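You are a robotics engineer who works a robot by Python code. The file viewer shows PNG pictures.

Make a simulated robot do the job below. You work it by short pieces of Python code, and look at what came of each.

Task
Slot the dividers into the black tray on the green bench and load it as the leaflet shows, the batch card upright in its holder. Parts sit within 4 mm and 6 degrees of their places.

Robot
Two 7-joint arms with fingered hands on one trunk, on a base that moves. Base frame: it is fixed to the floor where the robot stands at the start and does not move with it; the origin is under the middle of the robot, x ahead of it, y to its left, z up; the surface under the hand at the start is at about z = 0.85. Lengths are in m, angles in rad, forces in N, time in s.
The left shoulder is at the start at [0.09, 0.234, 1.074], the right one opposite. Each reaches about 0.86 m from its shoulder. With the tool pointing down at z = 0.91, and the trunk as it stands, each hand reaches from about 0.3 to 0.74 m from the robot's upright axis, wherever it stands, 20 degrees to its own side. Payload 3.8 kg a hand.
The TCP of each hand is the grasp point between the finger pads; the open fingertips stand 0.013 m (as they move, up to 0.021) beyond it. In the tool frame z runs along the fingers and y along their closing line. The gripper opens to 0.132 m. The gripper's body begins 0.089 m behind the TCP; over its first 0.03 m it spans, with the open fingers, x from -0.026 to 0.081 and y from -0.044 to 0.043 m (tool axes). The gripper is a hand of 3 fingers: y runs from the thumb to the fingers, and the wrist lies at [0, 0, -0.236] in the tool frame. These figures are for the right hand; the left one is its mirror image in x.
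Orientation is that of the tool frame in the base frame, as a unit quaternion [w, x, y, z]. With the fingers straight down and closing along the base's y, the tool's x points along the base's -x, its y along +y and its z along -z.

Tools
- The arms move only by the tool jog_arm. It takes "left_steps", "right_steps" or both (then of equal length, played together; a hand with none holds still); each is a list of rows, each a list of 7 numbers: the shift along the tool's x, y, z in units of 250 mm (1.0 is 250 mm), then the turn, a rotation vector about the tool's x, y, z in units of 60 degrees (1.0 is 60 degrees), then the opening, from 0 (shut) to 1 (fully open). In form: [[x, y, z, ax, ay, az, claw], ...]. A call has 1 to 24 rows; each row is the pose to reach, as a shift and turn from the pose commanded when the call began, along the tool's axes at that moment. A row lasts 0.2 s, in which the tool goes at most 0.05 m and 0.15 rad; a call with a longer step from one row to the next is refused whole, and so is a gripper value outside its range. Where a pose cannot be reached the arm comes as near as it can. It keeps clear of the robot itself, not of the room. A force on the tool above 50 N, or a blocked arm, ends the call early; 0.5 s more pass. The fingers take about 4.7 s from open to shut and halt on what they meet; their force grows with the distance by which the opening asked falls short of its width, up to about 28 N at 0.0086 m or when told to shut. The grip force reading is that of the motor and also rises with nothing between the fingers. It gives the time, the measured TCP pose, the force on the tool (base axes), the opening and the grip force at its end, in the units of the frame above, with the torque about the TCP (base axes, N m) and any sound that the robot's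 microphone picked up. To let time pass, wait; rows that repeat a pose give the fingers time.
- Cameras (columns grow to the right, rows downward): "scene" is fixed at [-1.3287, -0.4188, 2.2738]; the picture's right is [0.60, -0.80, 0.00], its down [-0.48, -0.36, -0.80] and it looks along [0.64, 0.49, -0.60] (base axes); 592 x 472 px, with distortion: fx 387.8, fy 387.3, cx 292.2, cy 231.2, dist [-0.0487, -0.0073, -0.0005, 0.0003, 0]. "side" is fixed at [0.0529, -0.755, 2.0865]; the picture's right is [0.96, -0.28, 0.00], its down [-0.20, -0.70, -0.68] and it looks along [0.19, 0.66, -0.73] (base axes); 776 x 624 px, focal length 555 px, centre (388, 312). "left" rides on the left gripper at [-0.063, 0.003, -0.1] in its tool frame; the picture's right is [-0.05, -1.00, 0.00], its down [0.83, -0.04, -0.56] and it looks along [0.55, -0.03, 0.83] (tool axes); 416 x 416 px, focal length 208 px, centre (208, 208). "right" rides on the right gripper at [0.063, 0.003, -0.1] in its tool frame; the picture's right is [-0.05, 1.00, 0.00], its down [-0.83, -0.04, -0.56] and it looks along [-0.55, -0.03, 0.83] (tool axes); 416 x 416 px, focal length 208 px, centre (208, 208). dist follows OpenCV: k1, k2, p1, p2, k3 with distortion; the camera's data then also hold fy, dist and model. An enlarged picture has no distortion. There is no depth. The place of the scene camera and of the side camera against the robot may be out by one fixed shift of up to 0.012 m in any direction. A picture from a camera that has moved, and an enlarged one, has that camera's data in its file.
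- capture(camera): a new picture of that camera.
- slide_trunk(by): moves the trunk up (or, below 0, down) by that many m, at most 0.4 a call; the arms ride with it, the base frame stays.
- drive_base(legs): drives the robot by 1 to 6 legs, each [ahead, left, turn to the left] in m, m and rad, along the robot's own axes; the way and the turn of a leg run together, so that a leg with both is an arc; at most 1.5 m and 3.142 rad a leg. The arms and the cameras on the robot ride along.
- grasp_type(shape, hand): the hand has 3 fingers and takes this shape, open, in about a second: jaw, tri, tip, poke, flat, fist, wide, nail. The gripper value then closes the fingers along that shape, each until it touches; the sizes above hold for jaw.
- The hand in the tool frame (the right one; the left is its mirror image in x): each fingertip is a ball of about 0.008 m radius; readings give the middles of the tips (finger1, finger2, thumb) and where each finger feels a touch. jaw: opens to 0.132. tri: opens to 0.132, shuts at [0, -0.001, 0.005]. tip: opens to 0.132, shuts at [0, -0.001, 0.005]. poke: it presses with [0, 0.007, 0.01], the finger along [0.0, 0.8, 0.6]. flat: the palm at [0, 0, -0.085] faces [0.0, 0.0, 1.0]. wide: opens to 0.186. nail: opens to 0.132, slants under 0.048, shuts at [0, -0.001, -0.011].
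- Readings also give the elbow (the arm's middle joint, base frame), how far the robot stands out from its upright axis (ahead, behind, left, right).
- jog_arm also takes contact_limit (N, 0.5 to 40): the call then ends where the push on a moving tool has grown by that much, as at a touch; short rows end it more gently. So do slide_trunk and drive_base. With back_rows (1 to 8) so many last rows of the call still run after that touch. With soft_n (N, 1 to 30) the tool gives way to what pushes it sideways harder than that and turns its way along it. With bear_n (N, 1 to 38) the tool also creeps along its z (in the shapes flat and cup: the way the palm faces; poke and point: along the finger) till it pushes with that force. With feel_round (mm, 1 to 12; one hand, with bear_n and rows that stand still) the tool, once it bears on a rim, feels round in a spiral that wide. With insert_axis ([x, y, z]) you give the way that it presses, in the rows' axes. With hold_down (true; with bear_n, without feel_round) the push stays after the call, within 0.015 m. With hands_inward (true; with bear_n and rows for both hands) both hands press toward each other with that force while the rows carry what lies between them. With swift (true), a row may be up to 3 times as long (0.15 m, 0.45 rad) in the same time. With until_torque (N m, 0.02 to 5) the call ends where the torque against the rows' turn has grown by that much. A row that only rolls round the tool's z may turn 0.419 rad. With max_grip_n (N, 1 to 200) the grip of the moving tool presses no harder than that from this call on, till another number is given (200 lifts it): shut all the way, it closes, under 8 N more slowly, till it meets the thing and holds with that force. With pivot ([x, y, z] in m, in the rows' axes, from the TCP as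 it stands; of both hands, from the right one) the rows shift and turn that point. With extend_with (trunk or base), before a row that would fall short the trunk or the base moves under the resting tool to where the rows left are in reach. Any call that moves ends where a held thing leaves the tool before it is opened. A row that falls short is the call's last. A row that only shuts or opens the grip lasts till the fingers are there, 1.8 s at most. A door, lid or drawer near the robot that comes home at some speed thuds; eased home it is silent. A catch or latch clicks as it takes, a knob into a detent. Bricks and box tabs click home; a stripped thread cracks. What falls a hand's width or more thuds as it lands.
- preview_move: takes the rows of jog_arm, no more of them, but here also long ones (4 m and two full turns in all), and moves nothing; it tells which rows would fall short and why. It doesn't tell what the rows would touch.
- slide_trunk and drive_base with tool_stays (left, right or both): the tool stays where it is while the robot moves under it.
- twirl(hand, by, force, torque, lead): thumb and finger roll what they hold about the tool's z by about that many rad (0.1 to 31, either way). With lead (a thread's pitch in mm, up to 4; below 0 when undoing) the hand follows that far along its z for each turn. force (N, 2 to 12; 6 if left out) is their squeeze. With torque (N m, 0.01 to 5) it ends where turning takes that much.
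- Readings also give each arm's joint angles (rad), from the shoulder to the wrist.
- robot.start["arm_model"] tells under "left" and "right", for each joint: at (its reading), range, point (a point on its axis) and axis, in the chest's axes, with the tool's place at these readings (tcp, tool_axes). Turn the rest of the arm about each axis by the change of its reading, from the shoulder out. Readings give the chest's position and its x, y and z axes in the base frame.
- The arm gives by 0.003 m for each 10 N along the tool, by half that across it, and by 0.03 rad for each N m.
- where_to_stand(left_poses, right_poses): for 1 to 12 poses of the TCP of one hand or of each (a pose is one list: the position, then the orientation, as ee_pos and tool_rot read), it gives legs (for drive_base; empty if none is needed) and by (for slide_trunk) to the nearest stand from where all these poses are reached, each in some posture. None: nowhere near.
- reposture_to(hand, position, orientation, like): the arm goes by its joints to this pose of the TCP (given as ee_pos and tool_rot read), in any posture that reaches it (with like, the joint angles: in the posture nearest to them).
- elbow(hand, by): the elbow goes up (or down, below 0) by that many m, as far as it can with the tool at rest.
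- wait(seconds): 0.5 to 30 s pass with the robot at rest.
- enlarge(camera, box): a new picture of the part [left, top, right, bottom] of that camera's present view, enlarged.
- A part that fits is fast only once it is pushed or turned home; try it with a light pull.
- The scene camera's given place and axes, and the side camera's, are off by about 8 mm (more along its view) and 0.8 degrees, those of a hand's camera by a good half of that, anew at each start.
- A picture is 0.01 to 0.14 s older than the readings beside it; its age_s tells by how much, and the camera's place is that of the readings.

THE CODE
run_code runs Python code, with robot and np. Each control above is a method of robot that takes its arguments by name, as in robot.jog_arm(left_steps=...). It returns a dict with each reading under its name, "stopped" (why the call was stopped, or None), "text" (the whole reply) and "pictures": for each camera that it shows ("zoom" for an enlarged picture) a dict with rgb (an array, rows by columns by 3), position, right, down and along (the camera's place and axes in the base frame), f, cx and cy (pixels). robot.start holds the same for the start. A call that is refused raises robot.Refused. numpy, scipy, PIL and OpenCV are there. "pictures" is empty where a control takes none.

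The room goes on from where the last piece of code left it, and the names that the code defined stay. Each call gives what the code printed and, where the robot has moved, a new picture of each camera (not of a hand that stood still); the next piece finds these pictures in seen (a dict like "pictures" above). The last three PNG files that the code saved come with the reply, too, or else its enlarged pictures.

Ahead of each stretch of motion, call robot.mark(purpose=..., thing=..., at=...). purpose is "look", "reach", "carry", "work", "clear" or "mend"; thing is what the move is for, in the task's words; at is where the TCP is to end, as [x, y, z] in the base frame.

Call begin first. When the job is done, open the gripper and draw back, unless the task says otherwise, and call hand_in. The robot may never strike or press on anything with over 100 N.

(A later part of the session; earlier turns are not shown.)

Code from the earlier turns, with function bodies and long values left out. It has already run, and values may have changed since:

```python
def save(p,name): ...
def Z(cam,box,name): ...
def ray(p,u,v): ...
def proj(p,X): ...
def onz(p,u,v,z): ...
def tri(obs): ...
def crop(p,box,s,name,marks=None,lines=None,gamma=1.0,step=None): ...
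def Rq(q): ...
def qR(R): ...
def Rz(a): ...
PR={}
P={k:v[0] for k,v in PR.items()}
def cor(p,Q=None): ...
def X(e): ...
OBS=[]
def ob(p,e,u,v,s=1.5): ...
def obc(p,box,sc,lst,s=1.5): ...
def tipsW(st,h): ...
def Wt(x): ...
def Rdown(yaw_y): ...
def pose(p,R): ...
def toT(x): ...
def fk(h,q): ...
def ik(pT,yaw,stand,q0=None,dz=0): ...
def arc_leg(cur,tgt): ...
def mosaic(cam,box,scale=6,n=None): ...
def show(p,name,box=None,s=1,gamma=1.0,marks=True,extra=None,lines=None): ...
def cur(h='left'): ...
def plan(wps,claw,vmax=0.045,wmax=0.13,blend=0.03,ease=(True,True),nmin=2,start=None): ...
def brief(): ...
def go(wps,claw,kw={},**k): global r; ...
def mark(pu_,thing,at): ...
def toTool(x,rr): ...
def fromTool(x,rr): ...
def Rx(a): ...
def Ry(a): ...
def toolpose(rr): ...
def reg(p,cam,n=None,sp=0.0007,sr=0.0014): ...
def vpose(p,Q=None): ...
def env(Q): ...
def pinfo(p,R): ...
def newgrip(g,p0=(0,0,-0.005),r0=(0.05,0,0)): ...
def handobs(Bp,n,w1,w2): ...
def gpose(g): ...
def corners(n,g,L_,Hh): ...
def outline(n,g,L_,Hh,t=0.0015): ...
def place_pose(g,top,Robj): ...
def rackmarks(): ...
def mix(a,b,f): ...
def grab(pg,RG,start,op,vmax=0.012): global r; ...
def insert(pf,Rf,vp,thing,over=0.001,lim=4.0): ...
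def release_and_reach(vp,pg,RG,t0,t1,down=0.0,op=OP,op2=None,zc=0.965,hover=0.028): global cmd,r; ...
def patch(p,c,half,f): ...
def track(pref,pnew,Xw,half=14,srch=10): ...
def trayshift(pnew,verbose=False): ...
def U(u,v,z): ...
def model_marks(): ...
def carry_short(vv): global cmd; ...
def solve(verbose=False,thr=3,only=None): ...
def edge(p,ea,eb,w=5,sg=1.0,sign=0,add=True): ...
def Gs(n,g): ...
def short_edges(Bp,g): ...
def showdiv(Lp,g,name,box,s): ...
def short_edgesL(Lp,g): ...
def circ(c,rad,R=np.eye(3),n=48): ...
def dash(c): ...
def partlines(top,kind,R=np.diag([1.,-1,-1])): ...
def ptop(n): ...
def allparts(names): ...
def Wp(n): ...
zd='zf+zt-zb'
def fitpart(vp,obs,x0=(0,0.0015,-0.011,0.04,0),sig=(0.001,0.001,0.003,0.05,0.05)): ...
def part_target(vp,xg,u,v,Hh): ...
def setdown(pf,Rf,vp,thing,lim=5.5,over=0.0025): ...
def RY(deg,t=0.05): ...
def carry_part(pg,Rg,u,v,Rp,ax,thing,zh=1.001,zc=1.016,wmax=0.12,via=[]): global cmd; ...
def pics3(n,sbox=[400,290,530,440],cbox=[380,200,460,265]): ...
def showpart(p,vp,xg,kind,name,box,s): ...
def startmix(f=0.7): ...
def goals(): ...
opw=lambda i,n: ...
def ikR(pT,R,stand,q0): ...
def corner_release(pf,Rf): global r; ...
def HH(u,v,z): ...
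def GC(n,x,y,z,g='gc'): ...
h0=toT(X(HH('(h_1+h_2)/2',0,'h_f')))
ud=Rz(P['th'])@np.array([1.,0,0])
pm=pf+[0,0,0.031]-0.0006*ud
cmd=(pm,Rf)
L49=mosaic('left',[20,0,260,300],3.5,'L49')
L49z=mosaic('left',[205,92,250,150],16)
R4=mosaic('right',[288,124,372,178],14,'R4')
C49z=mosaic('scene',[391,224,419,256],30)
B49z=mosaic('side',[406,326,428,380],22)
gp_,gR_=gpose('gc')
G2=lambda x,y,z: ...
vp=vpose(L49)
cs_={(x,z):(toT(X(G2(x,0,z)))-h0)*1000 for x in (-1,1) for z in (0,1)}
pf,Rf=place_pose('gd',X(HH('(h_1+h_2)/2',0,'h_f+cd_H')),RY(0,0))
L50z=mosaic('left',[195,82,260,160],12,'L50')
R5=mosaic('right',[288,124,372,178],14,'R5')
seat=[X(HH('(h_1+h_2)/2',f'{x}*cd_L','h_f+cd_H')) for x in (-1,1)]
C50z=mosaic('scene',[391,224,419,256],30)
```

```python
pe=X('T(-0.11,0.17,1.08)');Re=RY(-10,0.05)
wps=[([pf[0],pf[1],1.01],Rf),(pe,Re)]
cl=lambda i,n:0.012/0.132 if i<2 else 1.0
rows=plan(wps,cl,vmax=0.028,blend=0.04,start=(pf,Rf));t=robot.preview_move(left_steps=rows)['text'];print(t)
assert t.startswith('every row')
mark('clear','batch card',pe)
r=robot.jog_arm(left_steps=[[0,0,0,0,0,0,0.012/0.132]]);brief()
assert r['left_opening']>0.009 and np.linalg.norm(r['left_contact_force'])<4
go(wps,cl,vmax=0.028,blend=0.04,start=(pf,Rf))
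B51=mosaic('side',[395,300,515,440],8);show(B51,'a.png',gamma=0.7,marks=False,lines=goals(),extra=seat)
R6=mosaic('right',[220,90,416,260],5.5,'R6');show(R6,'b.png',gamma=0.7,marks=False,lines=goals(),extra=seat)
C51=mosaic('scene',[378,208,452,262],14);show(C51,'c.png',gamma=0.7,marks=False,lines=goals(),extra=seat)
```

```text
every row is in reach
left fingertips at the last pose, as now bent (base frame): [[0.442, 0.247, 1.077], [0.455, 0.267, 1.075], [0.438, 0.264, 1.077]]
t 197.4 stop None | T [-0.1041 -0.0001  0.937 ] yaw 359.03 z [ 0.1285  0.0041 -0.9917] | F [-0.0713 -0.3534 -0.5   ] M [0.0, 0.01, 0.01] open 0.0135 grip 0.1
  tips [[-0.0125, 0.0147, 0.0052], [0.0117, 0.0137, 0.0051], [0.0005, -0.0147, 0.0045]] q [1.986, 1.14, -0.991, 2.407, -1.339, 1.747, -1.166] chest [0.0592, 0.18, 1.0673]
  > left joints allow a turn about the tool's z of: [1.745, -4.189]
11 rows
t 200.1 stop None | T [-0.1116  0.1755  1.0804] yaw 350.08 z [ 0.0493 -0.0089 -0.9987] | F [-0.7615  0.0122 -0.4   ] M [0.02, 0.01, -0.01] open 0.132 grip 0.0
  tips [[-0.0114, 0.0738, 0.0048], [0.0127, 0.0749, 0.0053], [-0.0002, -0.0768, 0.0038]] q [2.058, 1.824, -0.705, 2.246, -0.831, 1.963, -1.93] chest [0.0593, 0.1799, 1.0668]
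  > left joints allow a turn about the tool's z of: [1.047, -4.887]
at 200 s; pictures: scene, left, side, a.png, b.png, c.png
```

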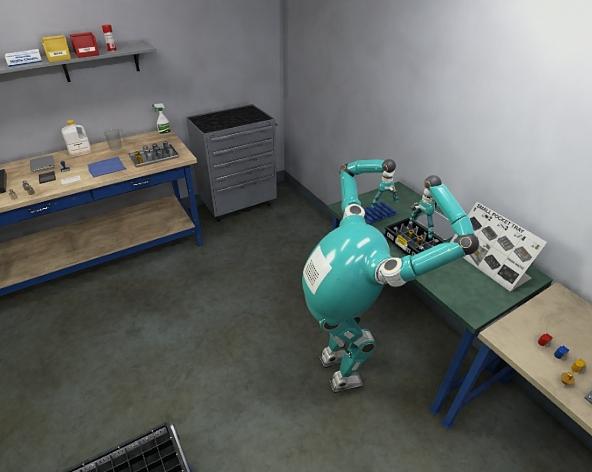

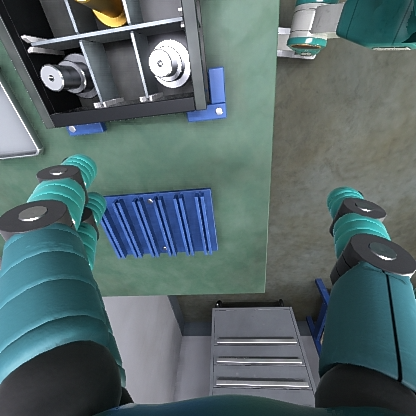

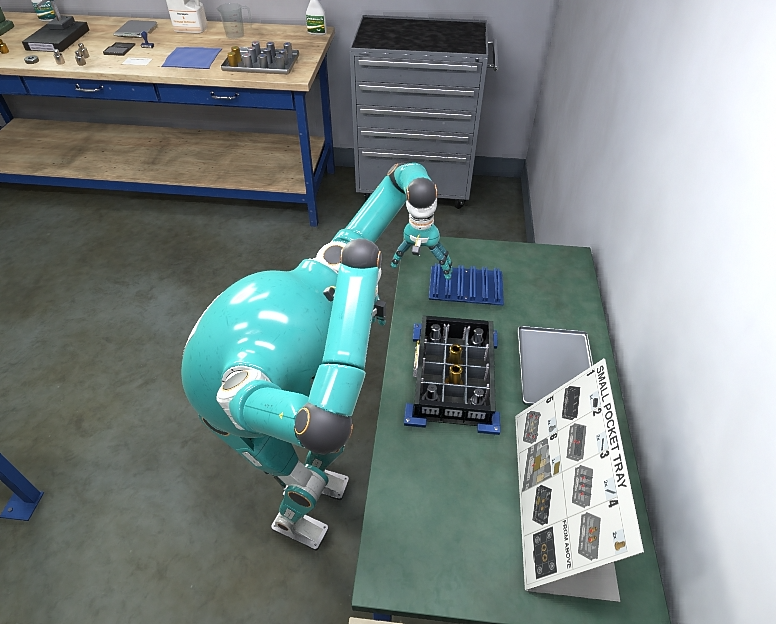

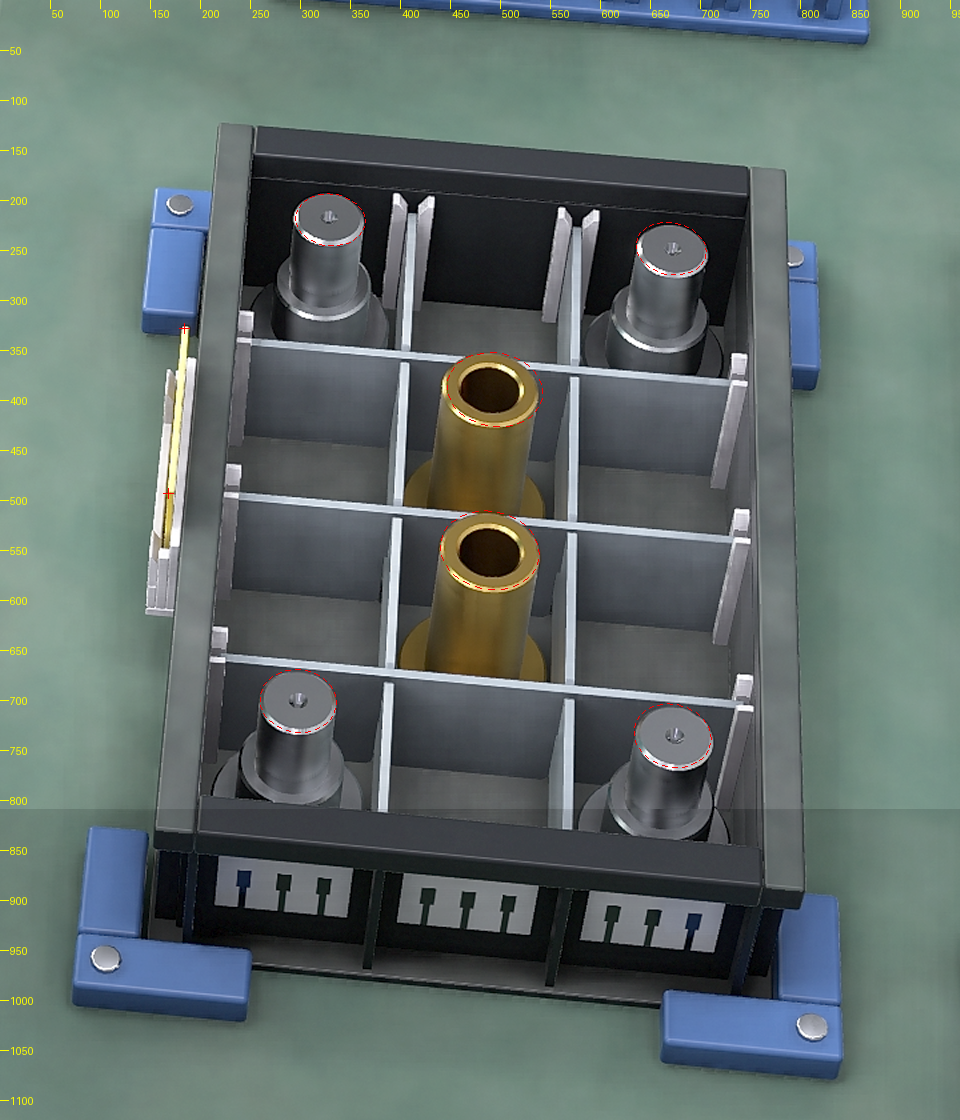

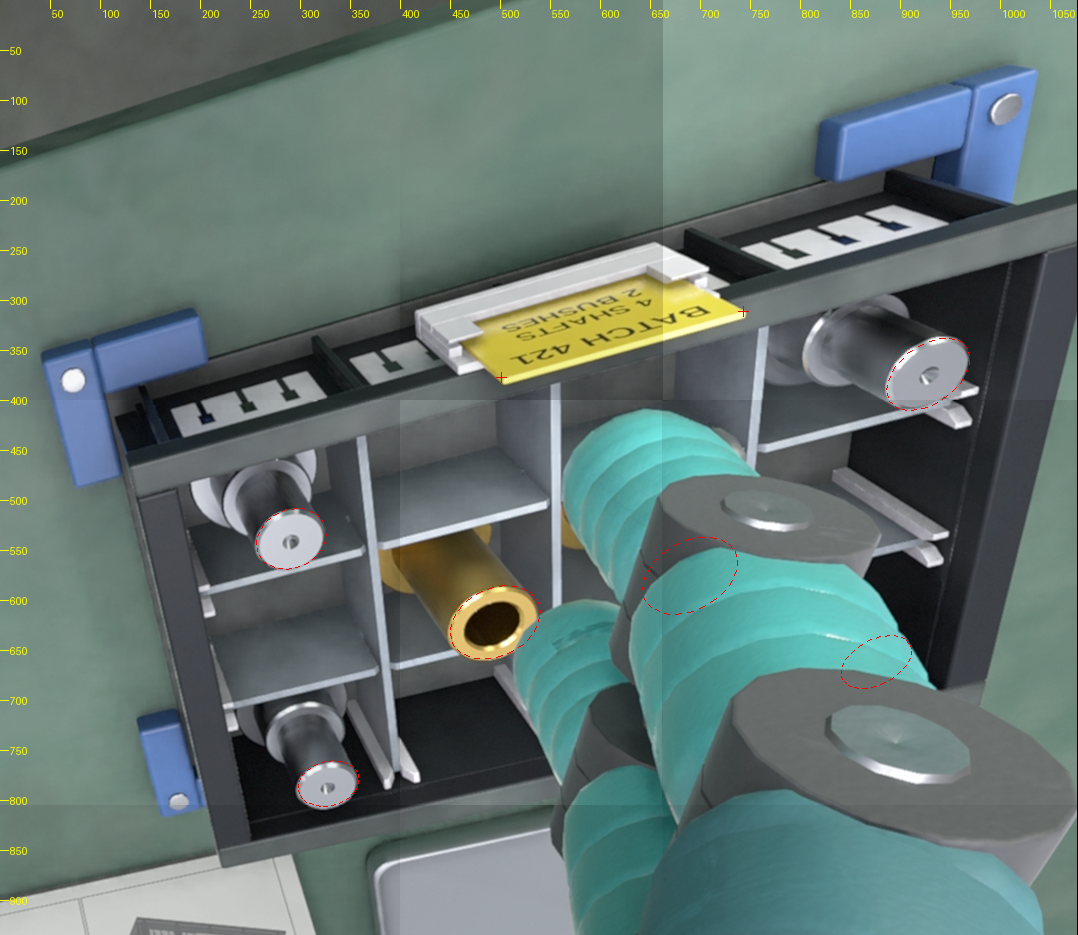

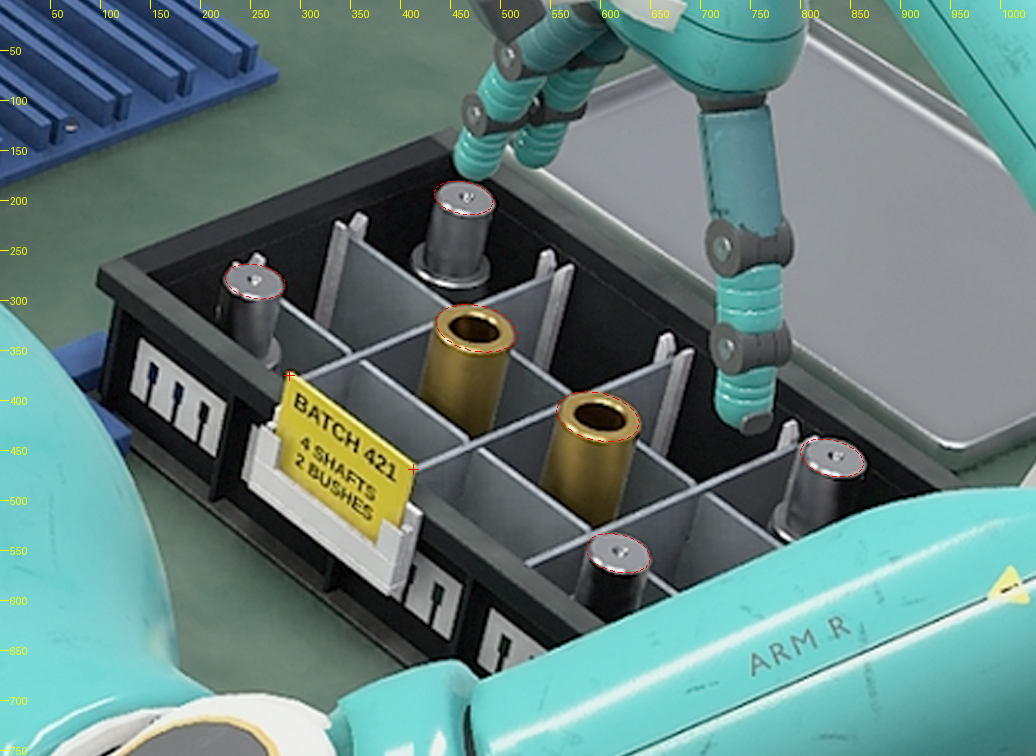

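```python
Rl=mosaic('right',[134,244,290,314],8)
from PIL import Image
Image.fromarray(Rl['rgb'][::-1,::-1]).save('a.png')
```

```text
at 200 s; pictures: a.png
```

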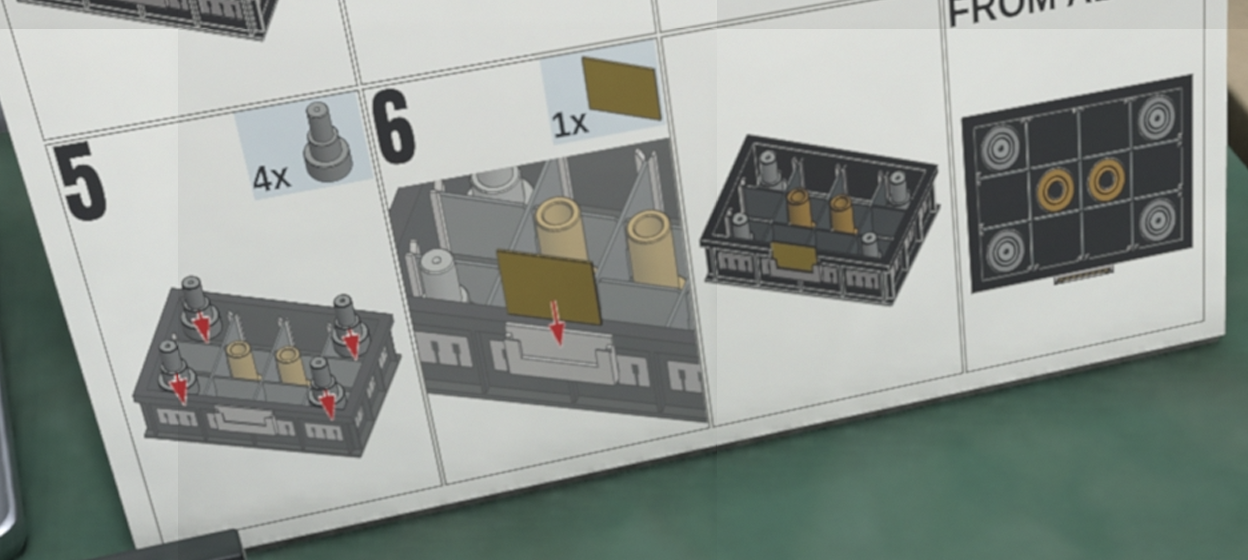

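Request:
hand_in()

```text
Handed in.
```

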